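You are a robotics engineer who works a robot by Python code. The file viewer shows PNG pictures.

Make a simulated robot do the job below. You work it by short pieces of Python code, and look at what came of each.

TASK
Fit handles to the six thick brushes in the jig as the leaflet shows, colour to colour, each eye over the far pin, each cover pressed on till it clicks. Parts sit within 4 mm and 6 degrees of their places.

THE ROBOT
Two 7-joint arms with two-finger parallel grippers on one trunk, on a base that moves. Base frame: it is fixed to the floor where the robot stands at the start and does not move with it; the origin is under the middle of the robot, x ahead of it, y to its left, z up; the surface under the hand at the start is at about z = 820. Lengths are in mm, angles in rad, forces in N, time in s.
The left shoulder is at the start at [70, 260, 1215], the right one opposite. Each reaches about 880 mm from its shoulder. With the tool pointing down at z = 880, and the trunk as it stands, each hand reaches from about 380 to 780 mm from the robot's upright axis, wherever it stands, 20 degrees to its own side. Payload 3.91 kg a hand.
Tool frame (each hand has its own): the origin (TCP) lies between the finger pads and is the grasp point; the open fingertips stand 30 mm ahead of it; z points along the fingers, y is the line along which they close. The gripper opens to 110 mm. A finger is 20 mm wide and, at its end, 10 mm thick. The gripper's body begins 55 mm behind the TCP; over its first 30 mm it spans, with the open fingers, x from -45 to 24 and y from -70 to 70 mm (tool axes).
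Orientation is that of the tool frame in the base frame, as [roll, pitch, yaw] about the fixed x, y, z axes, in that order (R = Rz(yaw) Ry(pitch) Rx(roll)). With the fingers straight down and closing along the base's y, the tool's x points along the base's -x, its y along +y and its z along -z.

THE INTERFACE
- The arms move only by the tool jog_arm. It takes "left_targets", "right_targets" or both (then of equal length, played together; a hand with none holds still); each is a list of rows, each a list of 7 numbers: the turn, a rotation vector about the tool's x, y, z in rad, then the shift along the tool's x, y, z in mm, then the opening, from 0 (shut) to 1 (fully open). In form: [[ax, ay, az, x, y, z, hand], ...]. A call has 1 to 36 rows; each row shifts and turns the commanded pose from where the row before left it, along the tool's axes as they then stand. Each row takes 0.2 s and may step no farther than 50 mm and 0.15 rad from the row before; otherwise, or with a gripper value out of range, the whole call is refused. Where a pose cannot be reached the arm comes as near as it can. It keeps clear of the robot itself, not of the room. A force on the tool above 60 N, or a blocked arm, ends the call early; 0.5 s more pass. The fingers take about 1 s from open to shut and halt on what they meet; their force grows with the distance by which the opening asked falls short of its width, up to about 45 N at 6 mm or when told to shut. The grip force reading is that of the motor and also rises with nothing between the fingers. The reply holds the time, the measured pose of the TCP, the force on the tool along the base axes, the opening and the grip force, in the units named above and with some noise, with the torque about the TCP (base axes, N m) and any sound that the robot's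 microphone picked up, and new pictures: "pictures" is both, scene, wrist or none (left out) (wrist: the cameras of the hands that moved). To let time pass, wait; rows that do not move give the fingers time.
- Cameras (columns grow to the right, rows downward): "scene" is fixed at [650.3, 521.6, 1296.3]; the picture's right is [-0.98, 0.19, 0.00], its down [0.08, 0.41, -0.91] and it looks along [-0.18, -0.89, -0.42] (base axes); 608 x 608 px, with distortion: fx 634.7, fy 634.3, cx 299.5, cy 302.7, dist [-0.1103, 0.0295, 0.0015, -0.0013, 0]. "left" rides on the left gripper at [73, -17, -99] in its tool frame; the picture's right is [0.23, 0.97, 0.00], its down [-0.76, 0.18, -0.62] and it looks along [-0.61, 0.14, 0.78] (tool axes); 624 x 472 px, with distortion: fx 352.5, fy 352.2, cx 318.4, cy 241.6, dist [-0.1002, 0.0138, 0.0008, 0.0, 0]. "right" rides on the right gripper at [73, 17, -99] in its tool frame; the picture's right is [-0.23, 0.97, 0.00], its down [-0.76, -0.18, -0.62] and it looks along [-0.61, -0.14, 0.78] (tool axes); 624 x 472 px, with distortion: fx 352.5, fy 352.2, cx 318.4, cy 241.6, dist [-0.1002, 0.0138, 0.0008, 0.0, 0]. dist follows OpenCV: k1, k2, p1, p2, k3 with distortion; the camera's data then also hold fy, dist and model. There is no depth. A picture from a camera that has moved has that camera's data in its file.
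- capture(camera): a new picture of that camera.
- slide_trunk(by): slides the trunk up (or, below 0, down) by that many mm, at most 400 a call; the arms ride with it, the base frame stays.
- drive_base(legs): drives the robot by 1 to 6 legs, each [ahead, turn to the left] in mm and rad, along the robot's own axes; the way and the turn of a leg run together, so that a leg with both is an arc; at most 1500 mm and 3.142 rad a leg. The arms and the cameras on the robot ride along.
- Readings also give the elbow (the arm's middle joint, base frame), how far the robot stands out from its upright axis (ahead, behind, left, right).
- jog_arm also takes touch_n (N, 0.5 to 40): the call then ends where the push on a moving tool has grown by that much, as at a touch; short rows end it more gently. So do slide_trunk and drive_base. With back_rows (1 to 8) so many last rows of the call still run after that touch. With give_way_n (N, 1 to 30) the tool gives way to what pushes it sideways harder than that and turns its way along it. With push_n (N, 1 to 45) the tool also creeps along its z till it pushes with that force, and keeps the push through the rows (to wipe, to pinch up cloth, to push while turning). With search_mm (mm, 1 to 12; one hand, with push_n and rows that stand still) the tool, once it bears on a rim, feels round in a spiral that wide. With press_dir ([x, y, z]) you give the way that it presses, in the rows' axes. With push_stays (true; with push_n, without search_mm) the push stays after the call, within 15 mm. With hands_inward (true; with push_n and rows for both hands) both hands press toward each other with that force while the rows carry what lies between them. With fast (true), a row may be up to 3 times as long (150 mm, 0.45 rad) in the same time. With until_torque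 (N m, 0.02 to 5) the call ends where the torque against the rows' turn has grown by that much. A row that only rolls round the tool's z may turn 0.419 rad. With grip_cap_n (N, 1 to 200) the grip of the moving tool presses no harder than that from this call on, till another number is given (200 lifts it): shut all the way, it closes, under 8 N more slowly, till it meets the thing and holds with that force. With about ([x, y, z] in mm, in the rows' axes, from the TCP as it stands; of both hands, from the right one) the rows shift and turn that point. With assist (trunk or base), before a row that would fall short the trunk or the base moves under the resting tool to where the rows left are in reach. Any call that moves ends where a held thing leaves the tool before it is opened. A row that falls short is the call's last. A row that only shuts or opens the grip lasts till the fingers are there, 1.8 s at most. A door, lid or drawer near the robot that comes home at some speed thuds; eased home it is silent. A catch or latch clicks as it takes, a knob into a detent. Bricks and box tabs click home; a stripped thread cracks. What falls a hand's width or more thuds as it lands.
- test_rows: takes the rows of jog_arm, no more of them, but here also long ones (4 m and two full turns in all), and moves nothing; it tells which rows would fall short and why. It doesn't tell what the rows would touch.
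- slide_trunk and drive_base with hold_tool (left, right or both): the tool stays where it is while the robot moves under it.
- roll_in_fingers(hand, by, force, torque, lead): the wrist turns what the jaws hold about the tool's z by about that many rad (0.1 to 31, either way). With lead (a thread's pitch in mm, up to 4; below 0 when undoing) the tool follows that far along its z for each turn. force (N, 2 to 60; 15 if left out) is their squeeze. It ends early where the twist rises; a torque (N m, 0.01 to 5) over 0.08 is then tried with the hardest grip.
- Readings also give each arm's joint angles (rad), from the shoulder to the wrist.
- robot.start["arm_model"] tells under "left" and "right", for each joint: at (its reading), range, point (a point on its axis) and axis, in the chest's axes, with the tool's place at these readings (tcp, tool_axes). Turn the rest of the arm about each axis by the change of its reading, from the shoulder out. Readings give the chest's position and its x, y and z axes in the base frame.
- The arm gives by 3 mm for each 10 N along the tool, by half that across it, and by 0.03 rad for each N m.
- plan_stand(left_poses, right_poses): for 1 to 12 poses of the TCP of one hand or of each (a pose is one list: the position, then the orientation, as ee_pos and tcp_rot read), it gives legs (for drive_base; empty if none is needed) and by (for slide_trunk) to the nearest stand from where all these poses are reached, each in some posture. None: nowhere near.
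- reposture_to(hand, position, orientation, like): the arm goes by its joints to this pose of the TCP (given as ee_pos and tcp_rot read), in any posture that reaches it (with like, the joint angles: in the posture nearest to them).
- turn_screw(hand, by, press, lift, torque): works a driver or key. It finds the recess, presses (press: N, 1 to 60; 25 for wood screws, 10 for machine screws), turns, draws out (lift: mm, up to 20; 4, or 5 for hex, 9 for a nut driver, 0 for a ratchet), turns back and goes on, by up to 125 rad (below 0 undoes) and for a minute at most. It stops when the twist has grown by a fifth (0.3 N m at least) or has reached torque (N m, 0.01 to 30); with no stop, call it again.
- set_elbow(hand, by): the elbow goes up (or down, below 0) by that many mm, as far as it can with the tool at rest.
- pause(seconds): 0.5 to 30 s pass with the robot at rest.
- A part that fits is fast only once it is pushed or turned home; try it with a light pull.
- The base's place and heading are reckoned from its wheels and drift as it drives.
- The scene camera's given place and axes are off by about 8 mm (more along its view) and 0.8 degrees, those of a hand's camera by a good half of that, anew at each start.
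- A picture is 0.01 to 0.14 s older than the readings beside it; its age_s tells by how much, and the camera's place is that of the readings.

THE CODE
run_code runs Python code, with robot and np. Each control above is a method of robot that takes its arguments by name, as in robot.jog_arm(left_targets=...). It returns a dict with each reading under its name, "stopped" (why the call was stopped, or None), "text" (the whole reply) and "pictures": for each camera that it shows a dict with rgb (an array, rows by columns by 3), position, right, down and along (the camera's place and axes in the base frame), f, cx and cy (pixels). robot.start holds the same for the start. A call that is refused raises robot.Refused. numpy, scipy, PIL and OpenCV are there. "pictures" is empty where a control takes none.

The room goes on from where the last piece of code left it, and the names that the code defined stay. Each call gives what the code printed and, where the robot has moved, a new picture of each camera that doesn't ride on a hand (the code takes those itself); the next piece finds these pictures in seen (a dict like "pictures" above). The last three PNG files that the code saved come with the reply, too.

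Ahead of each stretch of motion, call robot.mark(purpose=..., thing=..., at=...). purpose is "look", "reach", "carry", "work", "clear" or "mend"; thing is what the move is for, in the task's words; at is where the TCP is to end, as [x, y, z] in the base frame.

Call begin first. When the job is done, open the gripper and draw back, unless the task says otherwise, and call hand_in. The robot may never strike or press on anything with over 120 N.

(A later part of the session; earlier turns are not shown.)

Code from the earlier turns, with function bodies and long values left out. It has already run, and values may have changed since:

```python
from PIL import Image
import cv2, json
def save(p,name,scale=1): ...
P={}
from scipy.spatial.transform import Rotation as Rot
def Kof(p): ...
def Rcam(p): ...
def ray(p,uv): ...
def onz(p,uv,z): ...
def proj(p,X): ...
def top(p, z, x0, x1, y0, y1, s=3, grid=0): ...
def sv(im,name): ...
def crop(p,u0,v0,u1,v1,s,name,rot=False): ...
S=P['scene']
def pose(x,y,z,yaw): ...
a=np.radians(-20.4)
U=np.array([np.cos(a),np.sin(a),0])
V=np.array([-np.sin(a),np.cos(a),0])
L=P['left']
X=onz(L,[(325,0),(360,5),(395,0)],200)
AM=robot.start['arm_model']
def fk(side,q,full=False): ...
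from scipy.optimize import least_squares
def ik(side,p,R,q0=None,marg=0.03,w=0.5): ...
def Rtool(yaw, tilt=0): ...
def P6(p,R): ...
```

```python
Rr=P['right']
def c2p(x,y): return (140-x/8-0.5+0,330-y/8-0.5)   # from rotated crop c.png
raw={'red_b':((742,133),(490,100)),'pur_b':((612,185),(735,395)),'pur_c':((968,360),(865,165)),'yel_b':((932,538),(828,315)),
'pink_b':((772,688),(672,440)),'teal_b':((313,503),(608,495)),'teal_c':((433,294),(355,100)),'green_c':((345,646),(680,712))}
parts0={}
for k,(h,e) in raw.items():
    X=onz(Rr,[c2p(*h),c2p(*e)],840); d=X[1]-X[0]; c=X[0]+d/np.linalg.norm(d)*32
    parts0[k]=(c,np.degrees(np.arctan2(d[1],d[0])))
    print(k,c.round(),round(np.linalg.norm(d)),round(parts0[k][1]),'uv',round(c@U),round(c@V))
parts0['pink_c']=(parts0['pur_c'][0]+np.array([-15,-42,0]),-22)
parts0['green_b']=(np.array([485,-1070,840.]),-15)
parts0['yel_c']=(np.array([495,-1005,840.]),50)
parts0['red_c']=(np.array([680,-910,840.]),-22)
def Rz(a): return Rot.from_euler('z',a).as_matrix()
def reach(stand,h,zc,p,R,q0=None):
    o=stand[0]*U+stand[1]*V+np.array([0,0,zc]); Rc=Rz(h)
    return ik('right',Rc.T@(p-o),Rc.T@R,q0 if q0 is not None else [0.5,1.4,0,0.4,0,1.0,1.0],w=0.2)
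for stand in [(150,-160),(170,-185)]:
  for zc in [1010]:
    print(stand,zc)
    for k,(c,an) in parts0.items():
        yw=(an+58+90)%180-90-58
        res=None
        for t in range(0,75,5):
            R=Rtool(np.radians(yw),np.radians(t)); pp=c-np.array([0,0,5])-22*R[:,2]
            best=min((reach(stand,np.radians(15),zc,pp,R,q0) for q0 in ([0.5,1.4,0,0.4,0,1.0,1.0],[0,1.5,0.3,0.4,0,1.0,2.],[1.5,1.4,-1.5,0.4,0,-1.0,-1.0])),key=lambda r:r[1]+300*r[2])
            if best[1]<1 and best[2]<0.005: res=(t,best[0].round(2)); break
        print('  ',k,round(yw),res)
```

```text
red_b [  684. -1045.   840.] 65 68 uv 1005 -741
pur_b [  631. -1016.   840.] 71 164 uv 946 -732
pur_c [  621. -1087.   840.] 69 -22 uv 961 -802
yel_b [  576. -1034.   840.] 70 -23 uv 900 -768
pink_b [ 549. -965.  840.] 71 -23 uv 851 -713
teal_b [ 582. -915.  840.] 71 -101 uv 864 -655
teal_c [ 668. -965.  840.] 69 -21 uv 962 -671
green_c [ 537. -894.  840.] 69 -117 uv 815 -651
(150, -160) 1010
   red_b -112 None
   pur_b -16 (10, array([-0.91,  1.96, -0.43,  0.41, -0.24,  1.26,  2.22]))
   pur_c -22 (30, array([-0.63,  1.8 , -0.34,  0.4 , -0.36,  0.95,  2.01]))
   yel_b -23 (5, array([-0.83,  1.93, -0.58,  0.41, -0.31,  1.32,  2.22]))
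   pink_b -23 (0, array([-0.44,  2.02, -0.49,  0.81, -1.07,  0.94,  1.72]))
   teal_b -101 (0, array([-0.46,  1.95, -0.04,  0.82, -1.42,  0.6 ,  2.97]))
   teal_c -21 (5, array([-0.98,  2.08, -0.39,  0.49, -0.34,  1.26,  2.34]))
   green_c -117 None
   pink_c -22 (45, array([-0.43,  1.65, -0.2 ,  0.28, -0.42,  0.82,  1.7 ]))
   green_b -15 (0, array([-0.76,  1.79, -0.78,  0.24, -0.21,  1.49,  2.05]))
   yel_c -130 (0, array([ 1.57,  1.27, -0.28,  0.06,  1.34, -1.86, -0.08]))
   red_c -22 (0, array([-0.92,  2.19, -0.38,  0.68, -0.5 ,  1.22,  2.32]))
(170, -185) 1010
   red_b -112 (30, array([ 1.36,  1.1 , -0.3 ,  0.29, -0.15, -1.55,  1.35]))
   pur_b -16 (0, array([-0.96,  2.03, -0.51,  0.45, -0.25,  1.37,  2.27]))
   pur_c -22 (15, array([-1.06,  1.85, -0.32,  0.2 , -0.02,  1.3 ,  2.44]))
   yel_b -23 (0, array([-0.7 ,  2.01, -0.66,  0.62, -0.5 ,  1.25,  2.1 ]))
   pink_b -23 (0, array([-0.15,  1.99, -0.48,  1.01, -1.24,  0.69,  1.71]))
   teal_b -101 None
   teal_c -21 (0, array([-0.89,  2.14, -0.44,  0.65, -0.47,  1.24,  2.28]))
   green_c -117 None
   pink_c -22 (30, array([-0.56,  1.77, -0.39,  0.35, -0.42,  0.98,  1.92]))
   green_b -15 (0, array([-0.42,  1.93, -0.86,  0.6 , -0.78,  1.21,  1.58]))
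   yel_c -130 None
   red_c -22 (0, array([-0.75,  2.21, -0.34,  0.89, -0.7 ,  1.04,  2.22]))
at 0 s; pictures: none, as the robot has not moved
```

```python
def overlay(p,X,box,s,name,rot=False):
    u0,v0,u1,v1=box
    im=np.array(Image.fromarray(p['rgb'][v0:v1,u0:u1]).resize((int((u1-u0)*s),int((v1-v0)*s)),Image.BICUBIC))
    if X is not None:
        for u,v in proj(p,X):
            cv2.circle(im,(int(round((u-u0+0.5)*s-0.5)),int(round((v-v0+0.5)*s-0.5))),2,(255,0,0),-1)
    for u in range((u0+9)//10*10,u1,10):
        c=int((u-u0+0.5)*s); cv2.line(im,(c,0),(c,6),(255,255,0),1)
        if s>=4 or u%50==0: cv2.putText(im,str(u),(c-12,18),0,0.38,(255,255,0),1)
    for v in range((v0+9)//10*10,v1,10):
        c=int((v-v0+0.5)*s); cv2.line(im,(0,c),(6,c),(255,255,0),1)
        if s>=4 or v%50==0: cv2.putText(im,str(v),(8,c+4),0,0.38,(255,255,0),1)
    if name: sv(im,name)
    return im
def avgcap(c,n=6):
    ps=[robot.capture(camera=c)['pictures'][c] for _ in range(n)]
    p=dict(ps[-1]); p['rgb']=np.mean([q['rgb'] for q in ps],0).round().astype(np.uint8)
    for k in ['position','right','down','along']: p[k]=np.mean([q[k] for q in ps],0)
    return p
S=avgcap('scene'); L=avgcap('left'); Rr=avgcap('right')
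S0,L0,R0=S,L,Rr
tips=lambda c:[np.array(c)+[sx*10,y,-30] for sx in(-1,1) for y in(-65,-55,55,65)]
im1=overlay(S,tips([315,-28.4,1076.7]),(465,230,575,320),8,None)
im2=overlay(S,tips([365,-452.7,1163.9]),(310,90,420,150),8,None)
sv(np.vstack([im1,im2]),'a.png')
th=np.linspace(0,2*np.pi,180)
overlay(S,np.c_[284*np.cos(th),284*np.sin(th),np.full(180,200)],(400,520,608,608),6,'b.png')
overlay(L,None,(370,110,470,230),8,'c.png')
```

```text
at 0 s; pictures: a.png, b.png, c.png
```

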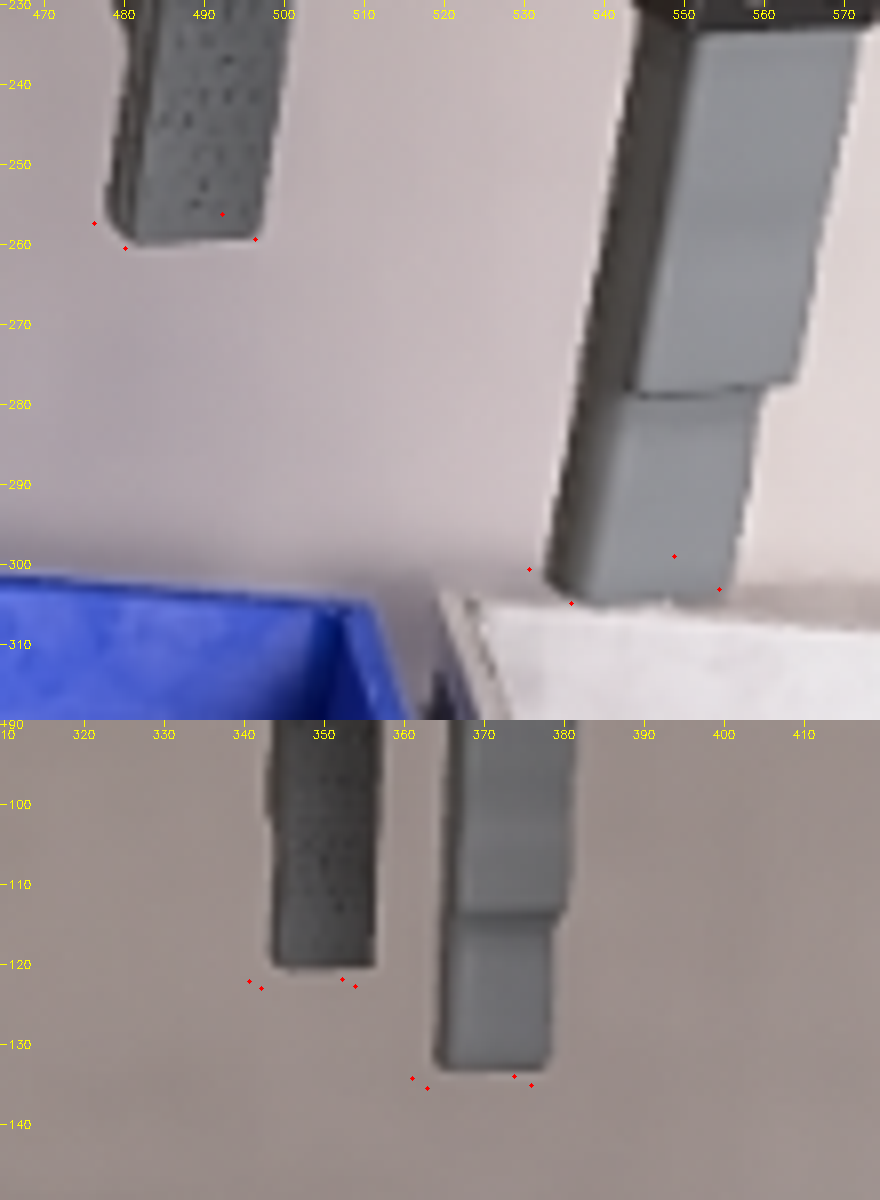

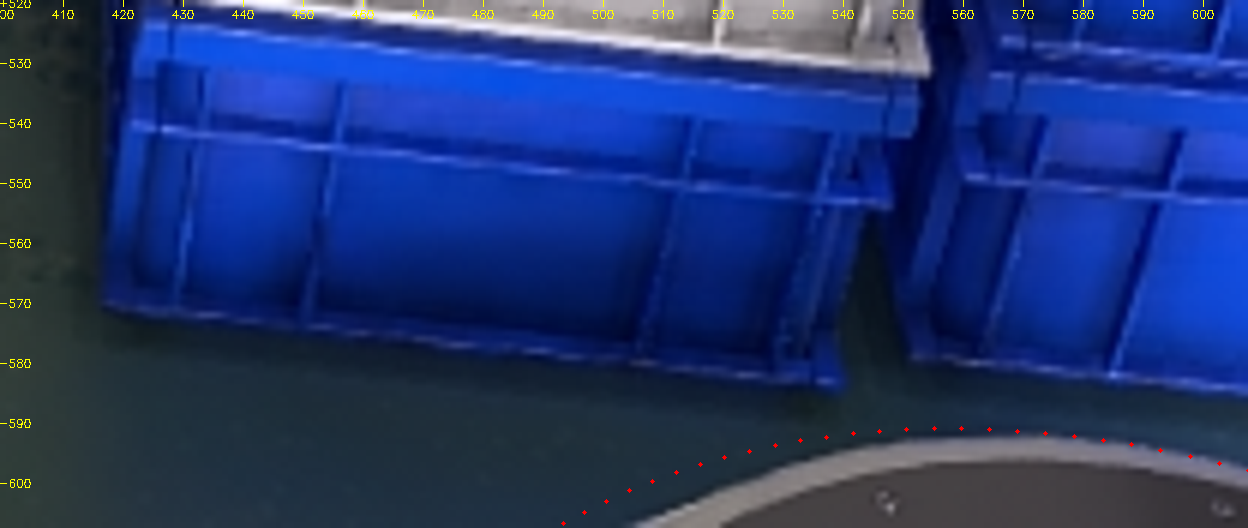

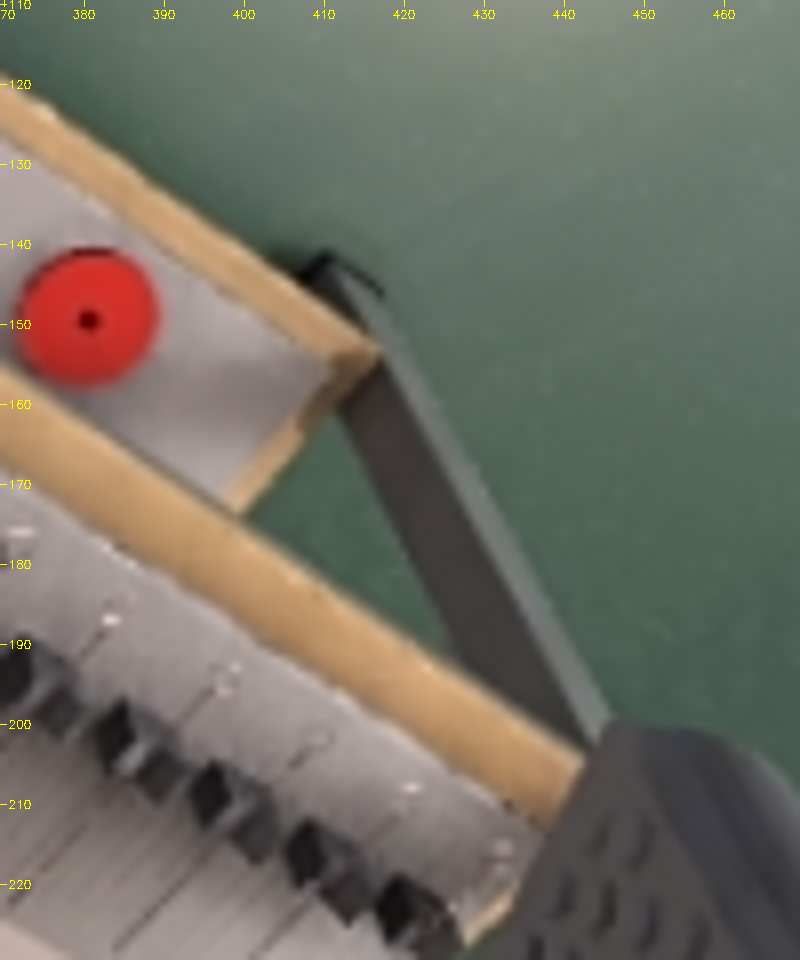

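```python
rimS=np.array([(505.5,607.5),(520,600.7),(540,594.7),(555,592.8),(570,592.3),(590,593.5),(607,597)])-[1.5,-0.5]
for z in [180,200,220,240,260,280,300,330]:
    X=onz(S,rimS,z); Y=onz(L,[(325,0),(360,5),(395,0)],z)
    print(z,np.hypot(X[:,0],X[:,1]).round(),np.hypot(Y[:,0],Y[:,1]).round())
uv=lambda X:np.c_[X@U,X@V].round()
print('foot',uv(onz(L,[(411,141),(417.5,146.5)],0)))
for z in [100,130,160]: print('shelf low',z,uv(onz(L,[(416.5,153.5),(370,118.5),(190,0)],z)).tolist())
for z in [350,400,450]: print('shelf mid',z,uv(onz(L,[(442.5,205),(370,155),(220,57)],z)).tolist())
print('crate bottom',uv(onz(S,np.array([(416.5,571),(540,584.5),(551.5,580),(607,585.5)])-[1.5,-0.5],0)).tolist())
for z in [160,175,190]: print('crate rim1',z,uv(onz(S,np.array([(422.5,523.5),(552.5,536)])-[1.5,-0.5],z)).tolist())
for z in [330,350,370]: print('crate rim2',z,uv(onz(S,np.array([(430,465.5),(568.5,478.5)])-[1.5,-0.5],z)).tolist())
```

```text
180 [283. 287. 292. 295. 298. 302. 303.] [284. 282. 283.]
200 [271. 273. 277. 278. 280. 283. 284.] [284. 281. 281.]
220 [260. 260. 261. 262. 262. 264. 264.] [283. 280. 279.]
240 [250. 248. 247. 245. 245. 245. 245.] [282. 279. 277.]
260 [241. 236. 233. 230. 228. 227. 225.] [281. 278. 275.]
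280 [232. 226. 219. 215. 211. 209. 206.] [281. 277. 274.]
300 [225. 216. 207. 200. 195. 191. 187.] [280. 276. 272.]
330 [217. 205. 190. 181. 173. 165. 159.] [279. 274. 269.]
foot [[465. 581.]
 [467. 615.]]
shelf low 100 [[468.0, 580.0], [463.0, 380.0], [465.0, -216.0]]
shelf low 130 [[462.0, 565.0], [457.0, 370.0], [459.0, -209.0]]
shelf low 160 [[456.0, 550.0], [451.0, 361.0], [453.0, -201.0]]
shelf mid 350 [[489.0, 623.0], [486.0, 360.0], [482.0, -56.0]]
shelf mid 400 [[474.0, 588.0], [471.0, 341.0], [467.0, -50.0]]
shelf mid 450 [[459.0, 553.0], [456.0, 321.0], [453.0, -44.0]]
crate bottom [[320.0, -481.0], [7.0, -478.0], [-25.0, -496.0], [-165.0, -494.0]]
crate rim1 160 [[319.0, -486.0], [4.0, -485.0]]
crate rim1 175 [[321.0, -471.0], [10.0, -470.0]]
crate rim1 190 [[322.0, -455.0], [16.0, -454.0]]
crate rim2 330 [[317.0, -501.0], [-3.0, -497.0]]
crate rim2 350 [[319.0, -475.0], [6.0, -472.0]]
crate rim2 370 [[321.0, -450.0], [14.0, -447.0]]
at 0 s; pictures: none, as the robot has not moved
```

```python
goal=165*U-178*V
d=goal[:2]-np.array([0.2,-1.0]); ang=np.arctan2(d[1],d[0])-0.002; print(goal,ang,np.linalg.norm(d))
hfin=np.radians(14.6)
tcp_end=goal+Rz(hfin)@np.array([365,-452,0])+[0,0,1164]
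robot.mark(purpose='reach',thing='tray of handle halves',at=[float(x) for x in tcp_end])
r=robot.drive_base(legs=[[0,float(ang)],[205,0]])
print(r['text'])
S1=avgcap('scene',4);L1=avgcap('left',4);R1=avgcap('right',4)
save(L1,'a.png',2);save(R1,'b.png',2)
```

```text
[  92.60570384 -224.35058194    0.        ] -1.1805143910887173 241.71118417356598
time: 5.0
left_ee_pos: [171.4, -491.1, 1077.1]
left_tcp_rot: [3.14, -0.003, 1.962]
left_contact_force: [0.8, -1.3, 0.2]
left_wrist_torque: [-0.03, -0.01, 0.0]
left_grip_width: 110.0
left_grip_force: 0.0
left_joint angles: [2.157, -0.098, -1.656, 2.145, -1.115, 0.407, -2.4]
left_elbow: [399.2, -464.0, 1420.7]
right_ee_pos: [-203.1, -697.1, 1163.6]
right_tcp_rot: [3.139, -0.001, 1.959]
right_contact_force: [-0.1, -0.5, 0.7]
right_wrist_torque: [0.03, 0.03, 0.0]
right_grip_width: 110.1
right_grip_force: 0.0
right_joint angles: [-0.124, 2.295, 0.274, 2.159, -1.194, 0.635, 2.435]
right_elbow: [-370.8, -513.7, 1468.2]
trunk travel left (down, up): [-725.0, 215.0]
robot x, y, heading: [75.0, -185.7, -1.184]
stands out: [468.0, 284.0, 323.0, 622.0]
chest position: [77.9, -190.5, 1215.0]
chest axes: [[0.3783, -0.9257, -0.0018], [0.9257, 0.3783, 0.0004], [0.0003, -0.0018, 1.0]]
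at 5 s; pictures: scene, a.png, b.png
```

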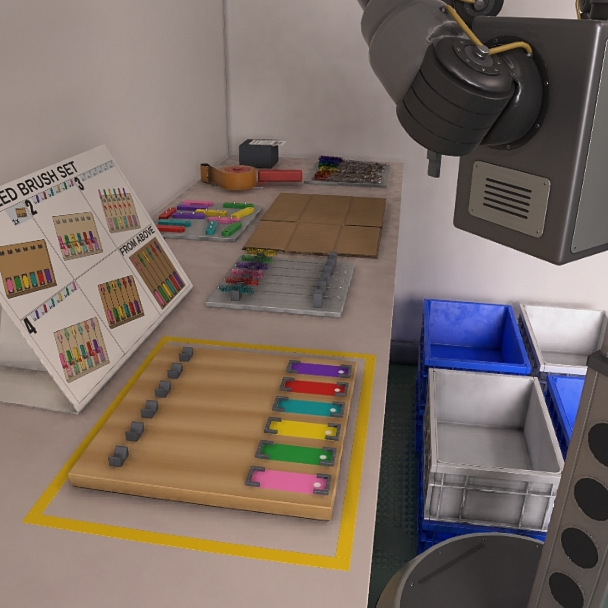

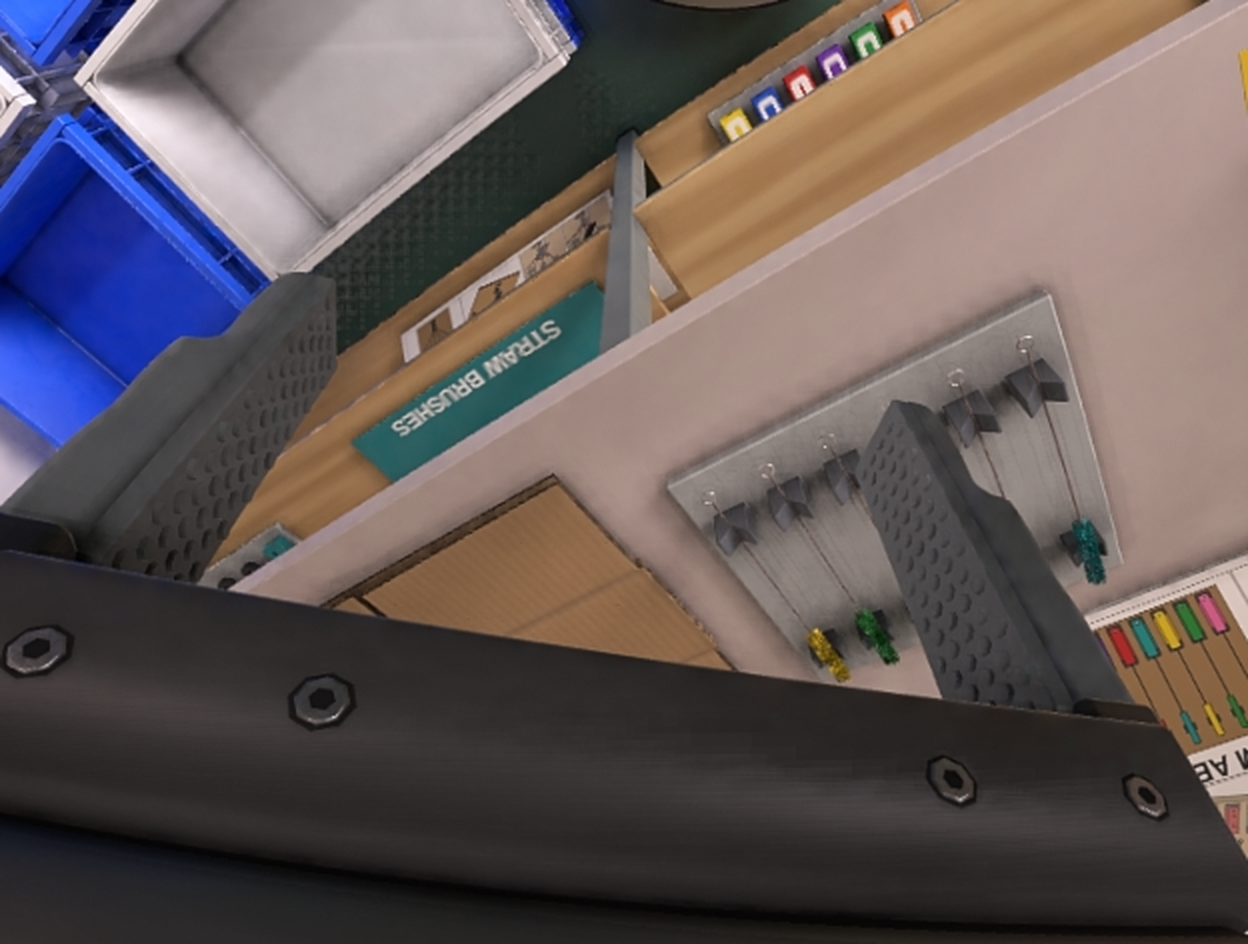

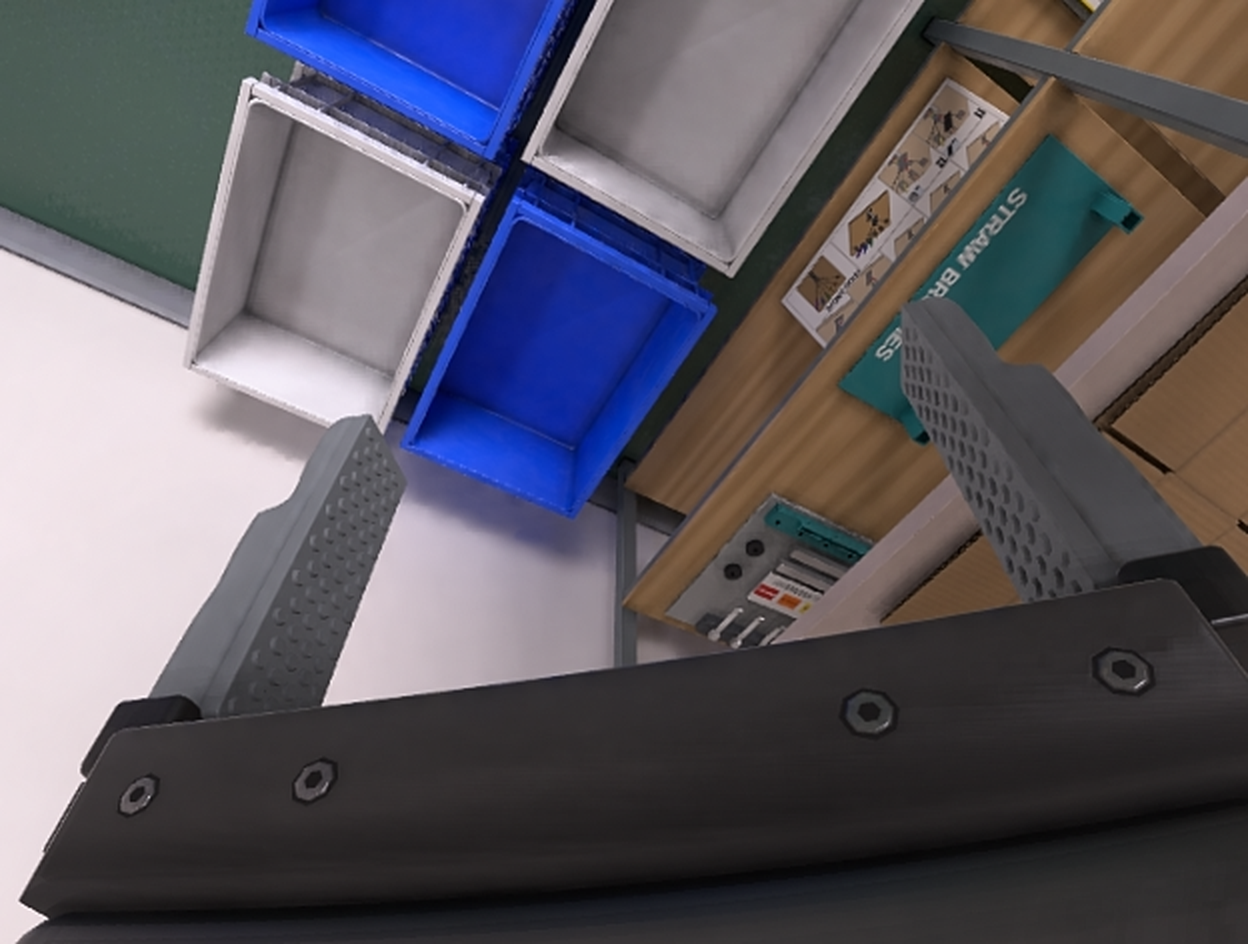

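```python
c=np.array([77.9,-190.5,0]); print('chest uv',c@U,c@V, 'base',np.array([75,-185.7,0])@U,np.array([75,-185.7,0])@V)
print('foot',uv(onz(L1,[(308.5,67.5),(315.5,63.5)],0)).tolist(), uv(onz(R1,[(461,17),(466,8.5)],0)).tolist())
for z in [100,115,130]: print('shelf low',z,uv(onz(L1,[(320,68),(370,35),(420,1)],z)).tolist())
for z in [340,350,360]: print('crate top',z,uv(onz(L1,[(285.5,28),(260,0),(139,136),(37,38)],z)).tolist(),uv(onz(R1,[(367,139),(260,79)],z)).tolist())
for z in [170,180]: print('crate rim1',z,uv(onz(L1,[(292,19),(281,0)],z)).tolist())
X=onz(L1,[(325,0),(360,4.5),(395,0)],195); print(uv(X).tolist(),np.linalg.norm((X-c)[:,:2],axis=1))
print('table edge',uv(onz(L1,[(150,283),(350,151),(620,0)],820)).tolist())
overlay(L1,None,(230,0,450,90),5.5,'a.png')
S=S1
overlay(S1,np.r_[np.c_[284*np.cos(th)+75,284*np.sin(th)-185.7,np.full(180,195)]],(370,490,608,608),5,'b.png')
```

```text
chest uv 139.41724199622413 -151.39845651183592 base 135.02597839955294 -147.9103618995081
foot [[450.0, -516.0], [452.0, -492.0]] [[454.0, -519.0], [451.0, -492.0]]
shelf low 100 [[454.0, -477.0], [458.0, -314.0], [457.0, -162.0]]
shelf low 115 [[451.0, -475.0], [455.0, -315.0], [455.0, -164.0]]
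shelf low 130 [[449.0, -473.0], [453.0, -316.0], [452.0, -167.0]]
crate top 340 [[305.0, -464.0], [233.0, -475.0], [282.0, -911.0], [-16.0, -921.0]] [[315.0, -917.0], [-5.0, -916.0]]
crate top 350 [[304.0, -463.0], [233.0, -474.0], [282.0, -904.0], [-12.0, -914.0]] [[312.0, -914.0], [-5.0, -913.0]]
crate top 360 [[304.0, -462.0], [234.0, -472.0], [282.0, -898.0], [-9.0, -907.0]] [[308.0, -912.0], [-5.0, -910.0]]
crate rim1 170 [[305.0, -460.0], [255.0, -457.0]]
crate rim1 180 [[304.0, -459.0], [255.0, -456.0]]
[[315.0, -368.0], [369.0, -304.0], [407.0, -229.0]] [278.86678368 275.91013979 278.18875289]
table edge [[427.0, -762.0], [418.0, -418.0], [425.0, -132.0]]
at 5 s; pictures: a.png, b.png
```

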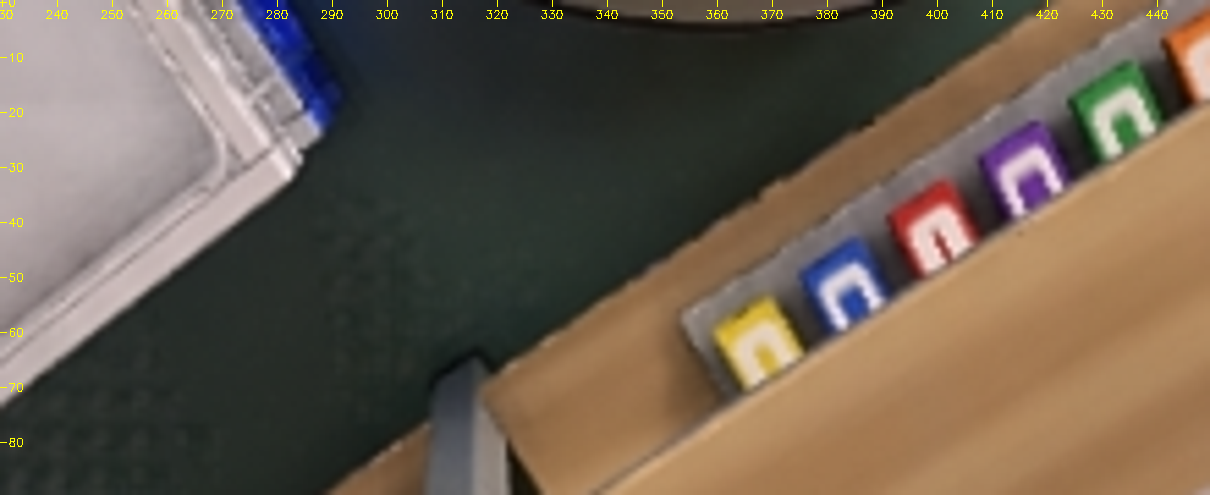

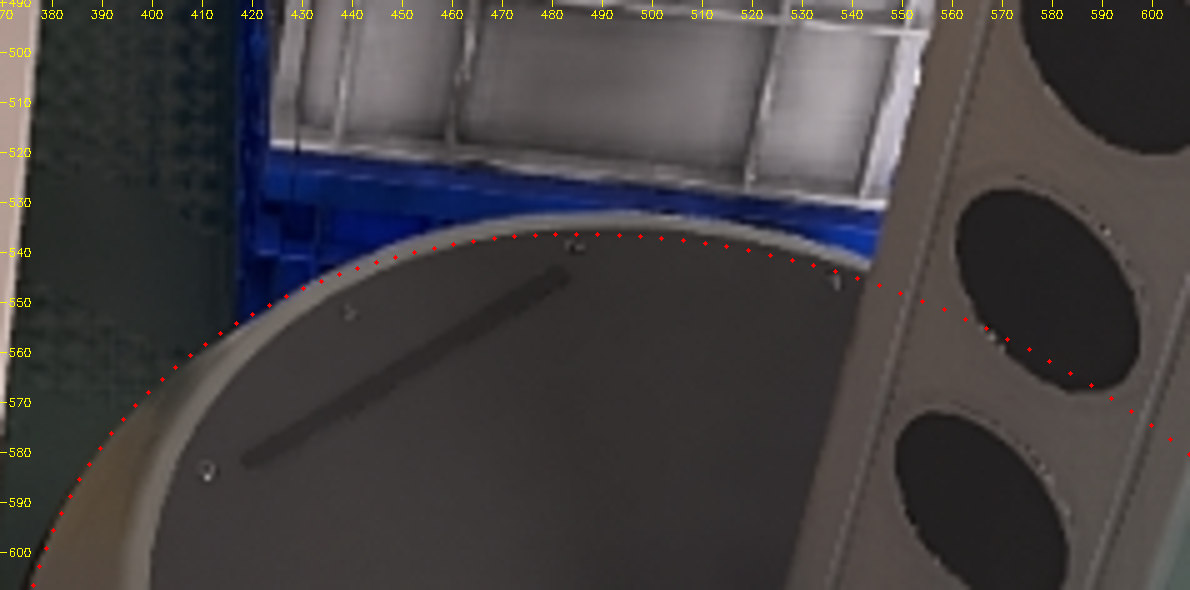

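```python
rim1=np.array([(394.8,606),(396,590),(400,576),(408,563.5),(420,552.5),(440,541),(460,534.5),(480,531.8),(500,531.8),(520,534.8),(540,541)])-[1.5,-0.5]
low1=np.array([(374.5,606),(378.5,595),(384,585),(391,575.5),(400,566.5),(410,559)])-[1.5,-0.5]
def f(x):
    r_,h,cx_,cy_=x
    A=onz(S0,rimS,h); B=onz(S1,rim1,h)
    return np.r_[np.hypot(A[:,0],A[:,1])-r_,np.hypot(B[:,0]-cx_,B[:,1]-cy_)-r_]
s=least_squares(f,[255,230,75,-185]); print(s.x,s.fun.round(1))
cc=np.array([s.x[2],s.x[3],0]); print(cc@U,cc@V)
for z in [100,150,170,190,210]:
    B=onz(S1,low1,z); print(z,np.linalg.norm((B-cc)[:,:2],axis=1).round())
# drift check with rack plate corners / eyes
print('rack corners L1',uv(onz(L1,[(523.5,145.5),(333.5,243)],825)).tolist(),' R0',uv(onz(R0,[(350,76.5),(143.5,50.5)],825)).tolist(),'S',uv(onz(S0,[(341.5,313.5)],825)).tolist())
```

```text
[ 244.49133166  241.65750046   81.47112399 -193.32543471] [ 4.6  2.4  1.  -0.5 -1.1 -0.6 -1.6 -6.  -2.1  1.7  2.8  2.   1.1  0.9
  0.3  0.3 -0.9 -4.2]
143.74925975350496 -152.80189157764522
100 [302. 310. 317. 325. 331. 337.]
150 [289. 292. 295. 298. 301. 303.]
170 [285. 286. 288. 289. 290. 290.]
190 [282. 282. 281. 280. 279. 278.]
210 [279. 278. 275. 273. 270. 267.]
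rack corners L1 [[514.0, -256.0], [512.0, -499.0]]  R0 [[520.0, -258.0], [516.0, -498.0]] S [[514.0, -265.0]]
at 5 s; pictures: none, as the robot has not moved
```

```python
t1=np.radians(17)
r=robot.drive_base(legs=[[28,float(t1)],[0,float(hfin+1.184-t1)]])
print(r['text'])
S2=avgcap('scene',4);L2=avgcap('left',4);R2=avgcap('right',4)
for p,n in((L2,'a.png'),(R2,'b.png')): crop(p,0,0,624,472,2,n,True)
```

```text
time: 10.4
left_ee_pos: [292.4, -456.6, 1076.3]
left_tcp_rot: [3.141, -0.001, 2.346]
left_contact_force: [-0.3, 0.2, 0.0]
left_wrist_torque: [-0.02, -0.04, -0.01]
left_grip_width: 110.0
left_grip_force: 0.0
left_joint angles: [2.157, -0.098, -1.656, 2.143, -1.115, 0.405, -2.4]
left_elbow: [495.0, -348.6, 1419.0]
right_ee_pos: [23.2, -786.2, 1163.9]
right_tcp_rot: [3.141, 0.001, 2.344]
right_contact_force: [0.5, 0.1, 0.3]
right_wrist_torque: [0.01, -0.01, 0.02]
right_grip_width: 110.1
right_grip_force: 0.0
right_joint angles: [-0.124, 2.295, 0.274, 2.159, -1.194, 0.635, 2.435]
right_elbow: [-199.2, -677.9, 1468.7]
trunk travel left (down, up): [-725.0, 215.0]
robot x, y, heading: [89.1, -210.5, -0.798]
stands out: [467.0, 284.0, 323.0, 621.0]
chest position: [92.2, -210.5, 1214.6]
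chest axes: [[0.6983, -0.7158, -0.0004], [0.7158, 0.6983, -0.0003], [0.0005, -0.0001, 1.0]]
stops so far: 1
stopped in leg 2: the robot was blocked (base on something outside, right, 0.08 m up); the commanded pose is now the measured one
at 10 s; pictures: scene, a.png, b.png
```

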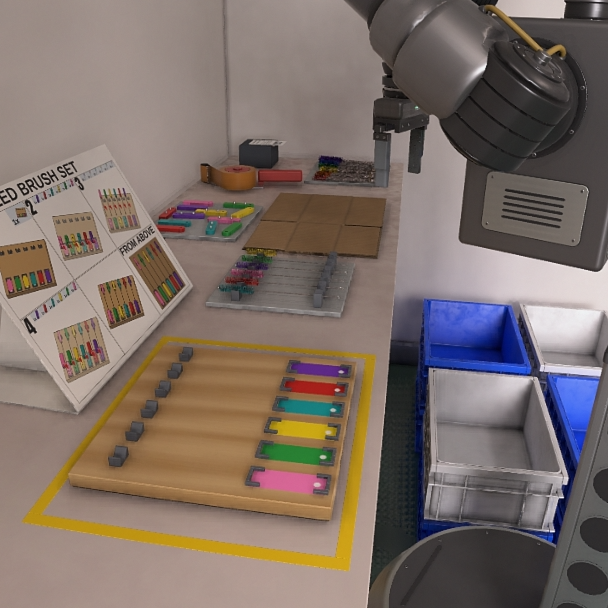

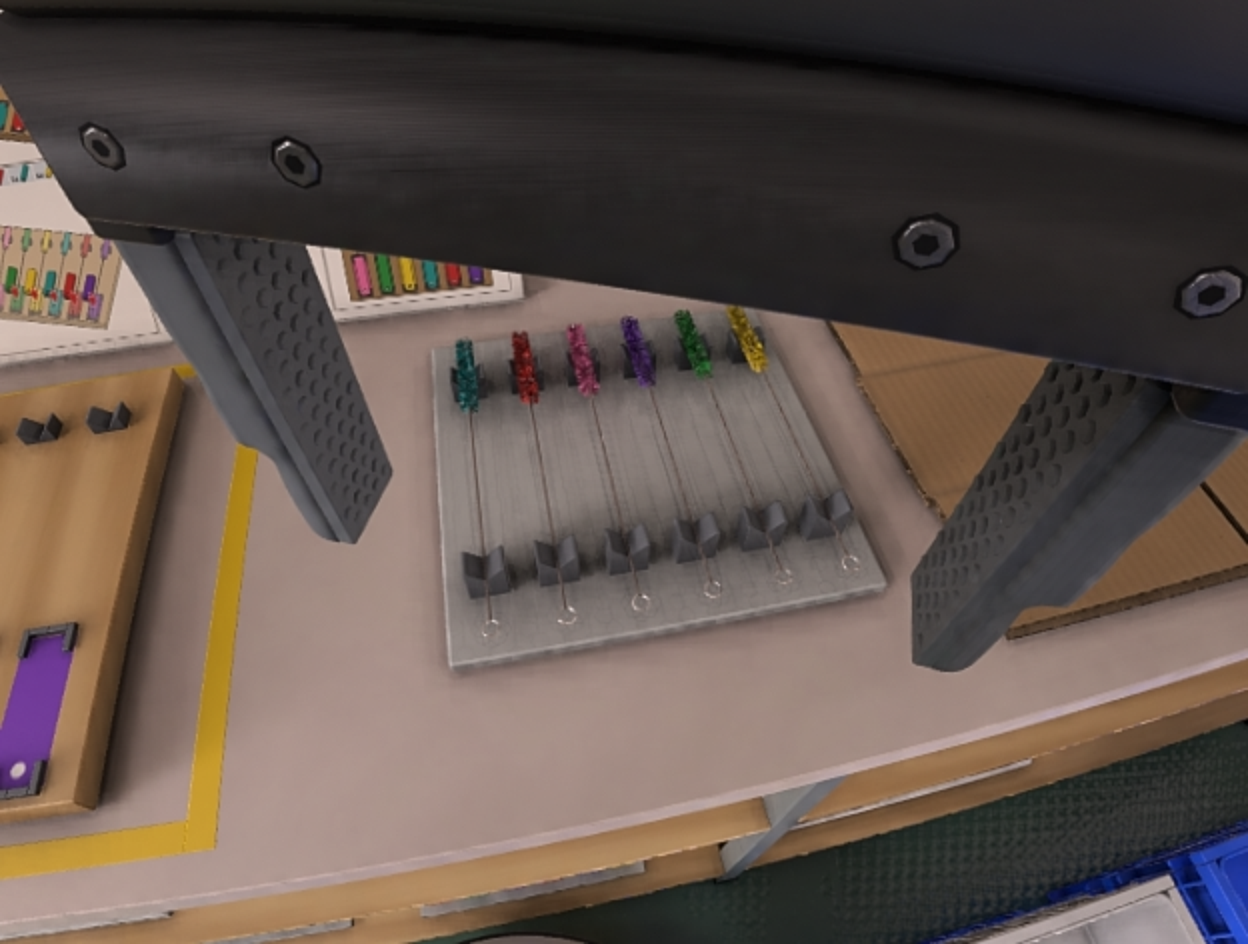

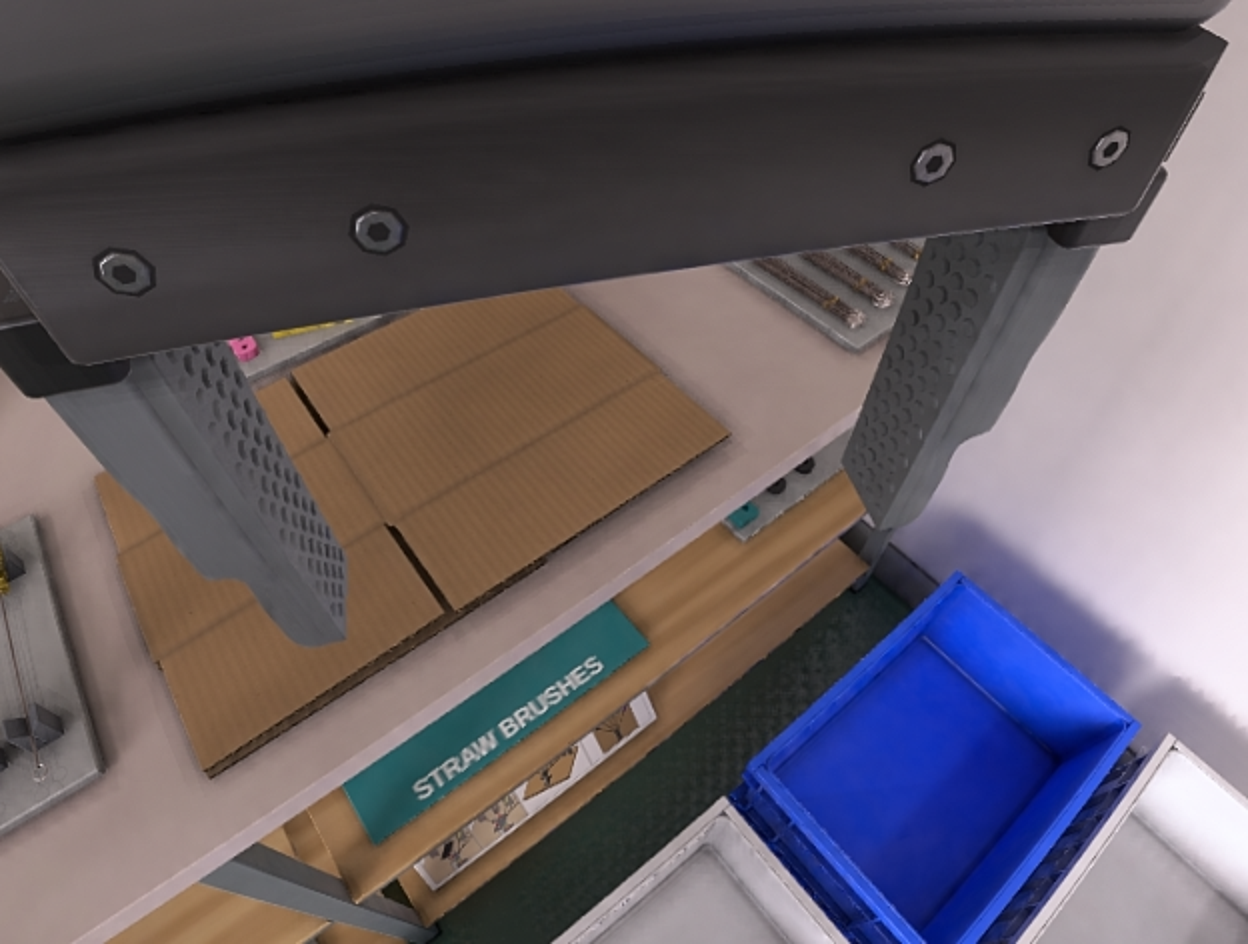

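```python
ST={'r':r}
def cur(side,r=None):
    r=r or ST['r']
    return np.array(r[side+'_ee_pos'],float),Rot.from_euler('xyz',r[side+'_tcp_rot']).as_matrix()
def mkpath(p0,R0,g0,wps,vmax=46,wmax=0.135,smooth=True,nmin=None):
    # wps: list of (p,R,g[,vmax]); returns list of (p,R,g) one per row
    seq=[(np.array(p0,float),R0,g0)]
    for w in wps:
        p,R,g=w[:3]; v=w[3] if len(w)>3 else vmax
        pa,Ra,ga=seq[-1]; p=np.array(p,float); R=Ra if R is None else R; g=ga if g is None else g
        rv=Rot.from_matrix(Ra.T@R).as_rotvec()
        n=max(1,int(np.ceil(max(np.linalg.norm(p-pa)/v,np.linalg.norm(rv)/wmax))))
        if nmin and len(wps)==1: n=max(n,nmin)
        for i in range(1,n+1):
            s=i/n; seq.append((pa+(p-pa)*s,Ra@Rot.from_rotvec(rv*s).as_matrix(),ga+(g-ga)*s))
    if smooth and len(seq)>2:
        e=[seq[0]]+seq+[seq[-1]]; out=[seq[0]]
        for a_,b_ in zip(e[1:-1],e[2:]):
            rv=Rot.from_matrix(a_[1].T@b_[1]).as_rotvec()
            out.append(((a_[0]+b_[0])/2,a_[1]@Rot.from_rotvec(rv/2).as_matrix(),b_[2]))
        seq=out
    return seq
def torows(seq):
    rows=[]
    for a_,b_ in zip(seq[:-1],seq[1:]):
        rows.append([float(x) for x in np.r_[Rot.from_matrix(a_[1].T@b_[1]).as_rotvec(),a_[1].T@(b_[0]-a_[0]),np.clip(b_[2],0,1)]])
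    return rows
def chest(r=None):
    r=r or ST['r']; return np.array(r['chest position']),np.array(r['chest axes']).T
def handcam(side,p,R):
    q=dict(P[side]); s=-1 if side=='left' else 1
    q['position']=p+R@np.array([73,17*s,-99]); q['right']=R@np.array([-0.227*s,0.974,0]); q['down']=R@np.array([-0.762,-0.178*s,-0.622]); q['along']=R@np.array([-0.606,-0.141*s,0.783]); return q
a_=np.hstack([overlay(S0,None,(410,290,608,545),3,None),overlay(S2,None,(410,290,608,545),3,None)]); sv(a_,'a.png')
g=lambda p:cv2.cvtColor(p['rgb'][362:500,420:545],cv2.COLOR_RGB2GRAY).astype(np.float32)
print('crate shift px',cv2.phaseCorrelate(g(S0),g(S2)))
cp,cR=chest()
for pos,yw,tl in [((220,400,1120),-60,-15),((220,400,1120),-75,-25),((150,420,1120),-60,-20),((100,430,1120),-45,-20)]:
    p=cp*[1,1,0]+cR@np.array(pos); R=cR@Rtool(np.radians(yw),np.radians(tl))
    pts=[cp*[1,1,0]+cR@np.array(x) for x in [(80,300,80),(0,300,80),(-80,300,80)]]
    print(pos,yw,tl,proj(handcam('left',p,R),pts).round().tolist(),[np.round(x,2) for x in ik('left',cR.T@(p-cp),cR.T@R)])
```

```text
crate shift px ((0.3347321895717954, -0.16296098029494033), 0.8205614176856147)
(220, 400, 1120) -60 -15 [[243.0, 99.0], [222.0, 80.0], [201.0, 62.0]] [array([ 1.6 ,  0.62, -0.28,  2.48, -0.  ,  1.98, -1.67]), np.float64(189.89), np.float64(0.26)]
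(220, 400, 1120) -75 -25 [[235.0, 171.0], [211.0, 160.0], [188.0, 149.0]] [array([ 1.67,  0.5 , -0.47,  2.48, -0.  ,  1.98, -1.82]), np.float64(202.37), np.float64(0.27)]
(150, 420, 1120) -60 -20 [[252.0, 148.0], [232.0, 131.0], [212.0, 114.0]] [array([ 1.77,  0.87, -0.48,  2.48, -0.  ,  1.98, -1.95]), np.float64(191.84), np.float64(0.25)]
(100, 430, 1120) -45 -20 [[256.0, 152.0], [241.0, 130.0], [226.0, 108.0]] [array([ 1.91,  1.14, -0.63,  2.48, -0.  ,  1.98, -1.97]), np.float64(190.44), np.float64(0.25)]
at 10 s; pictures: a.png
```

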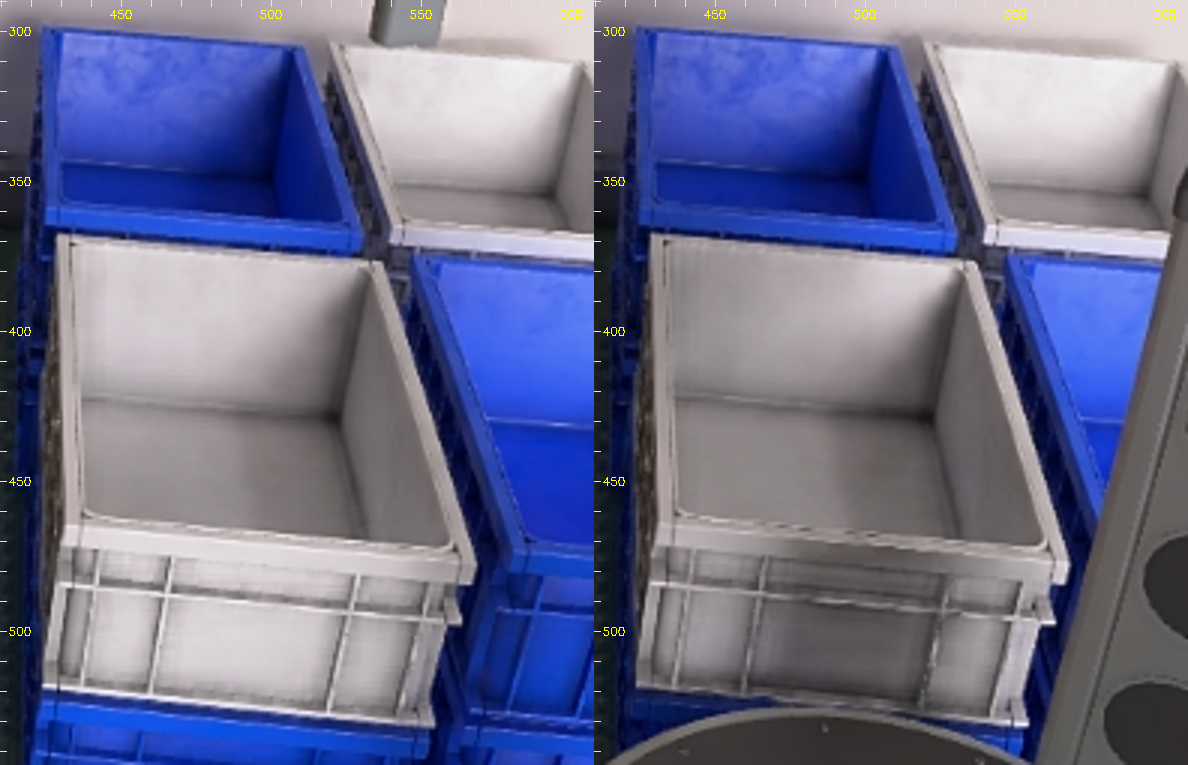

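```python
for pos,yw,tl in [((330,440,1120),-75,-25),((330,440,1120),-90,-15),((330,440,1120),-110,-10),((300,480,1120),-90,-15),((250,520,1120),-80,-15),((250,520,1120),-100,0)]:
    p=cp*[1,1,0]+cR@np.array(pos); R=cR@Rtool(np.radians(yw),np.radians(tl))
    pts=[cp*[1,1,0]+cR@np.array(x) for x in [(80,300,80),(0,300,80),(-80,300,80)]]
    print(pos,yw,tl,proj(handcam('left',p,R),pts).round().tolist(),[np.round(x,2) for x in ik('left',cR.T@(p-cp),cR.T@R)])
    p0,R0_=cur('left')
    rows=torows(mkpath(p0,R0_,1,[(p,R,1)]))
    print(len(rows),robot.test_rows(left_targets=rows)['text'])
```

```text
(330, 440, 1120) -75 -25 [[198.0, 168.0], [174.0, 156.0], [151.0, 145.0]] [array([ 1.74, -0.19, -2.54,  2.48, -1.44,  0.01, -2.97]), np.float64(232.06), np.float64(0.8)]
12 left hand would fall short: row 5, 6, 7, 8, 9, 10, 11, 12 (row 5: joint 5, 7 at its end (1 is at the shoulder); short by 23.0 mm and 0.07 rad; another posture of the arm reaches the last pose; with assist the robot looks for a place from which the rows are in reach)
(330, 440, 1120) -90 -15 [[212.0, 134.0], [187.0, 129.0], [162.0, 124.0]] [array([ 1.72, -0.34, -2.54,  2.48, -1.44, -0.11, -2.97]), np.float64(271.27), np.float64(0.87)]
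13 left hand would fall short: row 5, 6, 7, 8, 9, 10, 11, 12, 13 (row 5: joint 5, 7 at its end (1 is at the shoulder); short by 18.0 mm and 0.07 rad; another posture of the arm reaches the last pose; with assist the robot looks for a place from which the rows are in reach)
(330, 440, 1120) -110 -10 [[233.0, 132.0], [209.0, 136.0], [185.0, 140.0]] [array([ 1.63,  0.56, -0.14,  2.48, -0.  ,  1.98, -2.48]), np.float64(268.55), np.float64(0.34)]
16 left hand would fall short: row 6, 7, 8, 9, 10, 11, 12, 13, 14, 15, 16 (row 6: joint 5, 7 at its end (1 is at the shoulder); short by 32.0 mm and 0.14 rad; another posture of the arm reaches the last pose; with assist the robot looks for a place from which the rows are in reach)
(300, 480, 1120) -90 -15 [[220.0, 148.0], [195.0, 143.0], [170.0, 138.0]] [array([ 1.67, -0.3 , -2.54,  2.48, -1.44, -0.05, -2.97]), np.float64(293.41), np.float64(0.89)]
13 left hand would fall short: row 5, 6, 7, 8, 9, 10, 11, 12, 13 (row 5: joint 4, 7 at its end (1 is at the shoulder); short by 17.0 mm and 0.052 rad; another posture of the arm reaches the last pose; with assist the robot looks for a place from which the rows are in reach)
(250, 520, 1120) -80 -15 [[224.0, 151.0], [200.0, 142.0], [176.0, 133.0]] [array([ 1.69,  0.88, -0.29,  2.48, -0.  ,  1.98, -2.28]), np.float64(271.89), np.float64(0.35)]
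14 left hand would fall short: row 5, 6, 7, 8, 9, 10, 11, 12, 13, 14 (row 5: joint 4 at its end (1 is at the shoulder); short by 27.0 mm and 0.07 rad; another posture of the arm reaches the last pose; with assist the robot looks for a place from which the rows are in reach)
(250, 520, 1120) -100 0 [[260.0, 86.0], [234.0, 85.0], [209.0, 84.0]] [array([ 1.47,  0.96,  0.08,  2.48, -0.  ,  1.98, -2.71]), np.float64(256.45), np.float64(0.31)]
14 left hand would fall short: row 4, 5, 6, 7, 8, 9, 10, 11, 12, 13, 14 (row 4: joint 4 at its end (1 is at the shoulder); short by 15.0 mm and 0.052 rad; another posture of the arm reaches the last pose; with assist the robot looks for a place from which the rows are in reach)
at 10 s; pictures: scene
```

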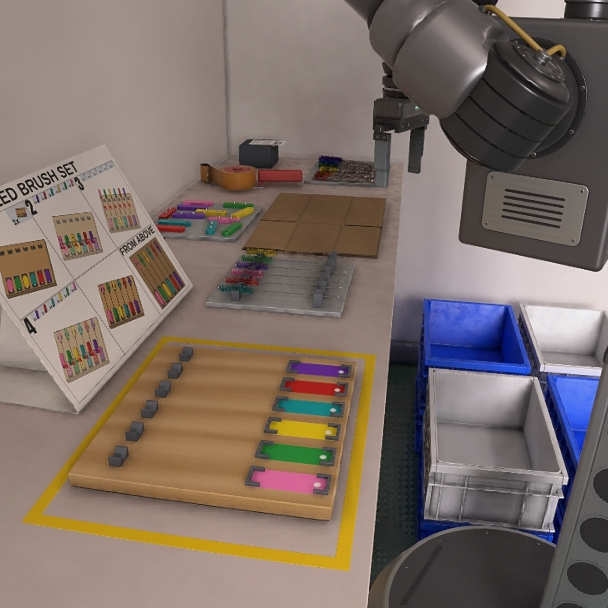

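```python
print(fk('left',AM['left']['at'])[0], cR.T@(p-cp))
q,e1,e2=ik('left',np.array([330,440,-95.]),Rtool(np.radians(-75),np.radians(-25))); print(q,e1,e2,fk('left',q))
q,e1,e2=ik('left',np.array([420,400,-95.]),Rtool(0,0)); print(q,e1,e2,fk('left',q)[0])
print(fk('left',[1.63,0.56,-0.14,2.48,0,1.98,-2.48],True)[2].round())
```

```text
[ 315.3  -28.4 -137.6] [250.5072925 520.3472108 -94.6007299]
[ 1.74297793 -0.19356783 -2.53563     2.48327    -1.43608     0.0092174
 -2.97197   ] 231.90609792580938 0.8037626845126886 (array([ 322.41844997,  316.79239911, -291.32331863]), array([[-0.74029454,  0.65634826,  0.14550423],
       [ 0.49488856,  0.38554634,  0.77874245],
       [ 0.4550275 ,  0.64850729, -0.61023675]]))
[ 2.34708871  0.85573961 -1.95340291  2.48327    -1.43608     0.36830149
 -2.97197   ] 83.35795135249353 0.2517551992983255 [ 376.06048601  331.62955173 -113.529678  ]
[[ 70. 188.   0.]
 [ 70. 260.  -0.]
 [166. 321.   6.]
 [390. 458.  50.]
 [254. 351. 207.]
 [203. 313. 252.]
 [191. 312. 198.]]
at 10 s; pictures: none, as the robot has not moved
```

```python
def rb(pos): return cp*[1,1,0]+cR@np.array(pos,float)
for pos,yw,tl in [((400,400,1140),45,-35),((380,420,1140),60,-40),((380,380,1140),30,-40),((380,420,1140),45,-45)]:
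    p=rb(pos); R=cR@Rtool(np.radians(yw),np.radians(tl))
    pts=[rb(x) for x in [(80,300,80),(0,300,80),(-80,300,80)]]
    print(pos,yw,tl,proj(handcam('left',p,R),pts).round().tolist())
    p0,R0_=cur('left')
    rows=torows(mkpath(p0,R0_,1,[(rb((410,170,1110)),cR@Rtool(np.radians(yw/2),np.radians(tl/2)),1),(p,R,1)]))
    print(len(rows),robot.test_rows(left_targets=rows)['text'])
```

```text
(400, 400, 1140) 45 -35 [[339.0, 140.0], [358.0, 128.0], [377.0, 115.0]]
12 left hand would fall short: row 10, 11, 12 (row 10: joint 3, 7 at its end (1 is at the shoulder); short by 11.0 mm and 0.017 rad; another posture of the arm reaches the last pose; with assist the robot looks for a place from which the rows are in reach)
(380, 420, 1140) 60 -40 [[343.0, 183.0], [364.0, 176.0], [384.0, 169.0]]
12 left hand would fall short: row 12 (row 12: joint 3, 7 at its end (1 is at the shoulder); short by 23.0 mm and 0.052 rad; another posture of the arm reaches the last pose; with assist the robot looks for a place from which the rows are in reach)
(380, 380, 1140) 30 -40 [[311.0, 163.0], [326.0, 146.0], [341.0, 129.0]]
11 left hand would fall short: row 8, 9, 10, 11 (row 8: joint 3, 7 at its end (1 is at the shoulder); short by 8.0 mm and 0.017 rad; another posture of the arm reaches the last pose; with assist the robot looks for a place from which the rows are in reach)
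(380, 420, 1140) 45 -45 [[319.0, 194.0], [337.0, 182.0], [355.0, 170.0]]
12 left hand would fall short: row 10, 11, 12 (row 10: joint 3, 7 at its end (1 is at the shoulder); short by 43.0 mm and 0.087 rad; another posture of the arm reaches the last pose; with assist the robot looks for a place from which the rows are in reach)
at 10 s; pictures: scene
```

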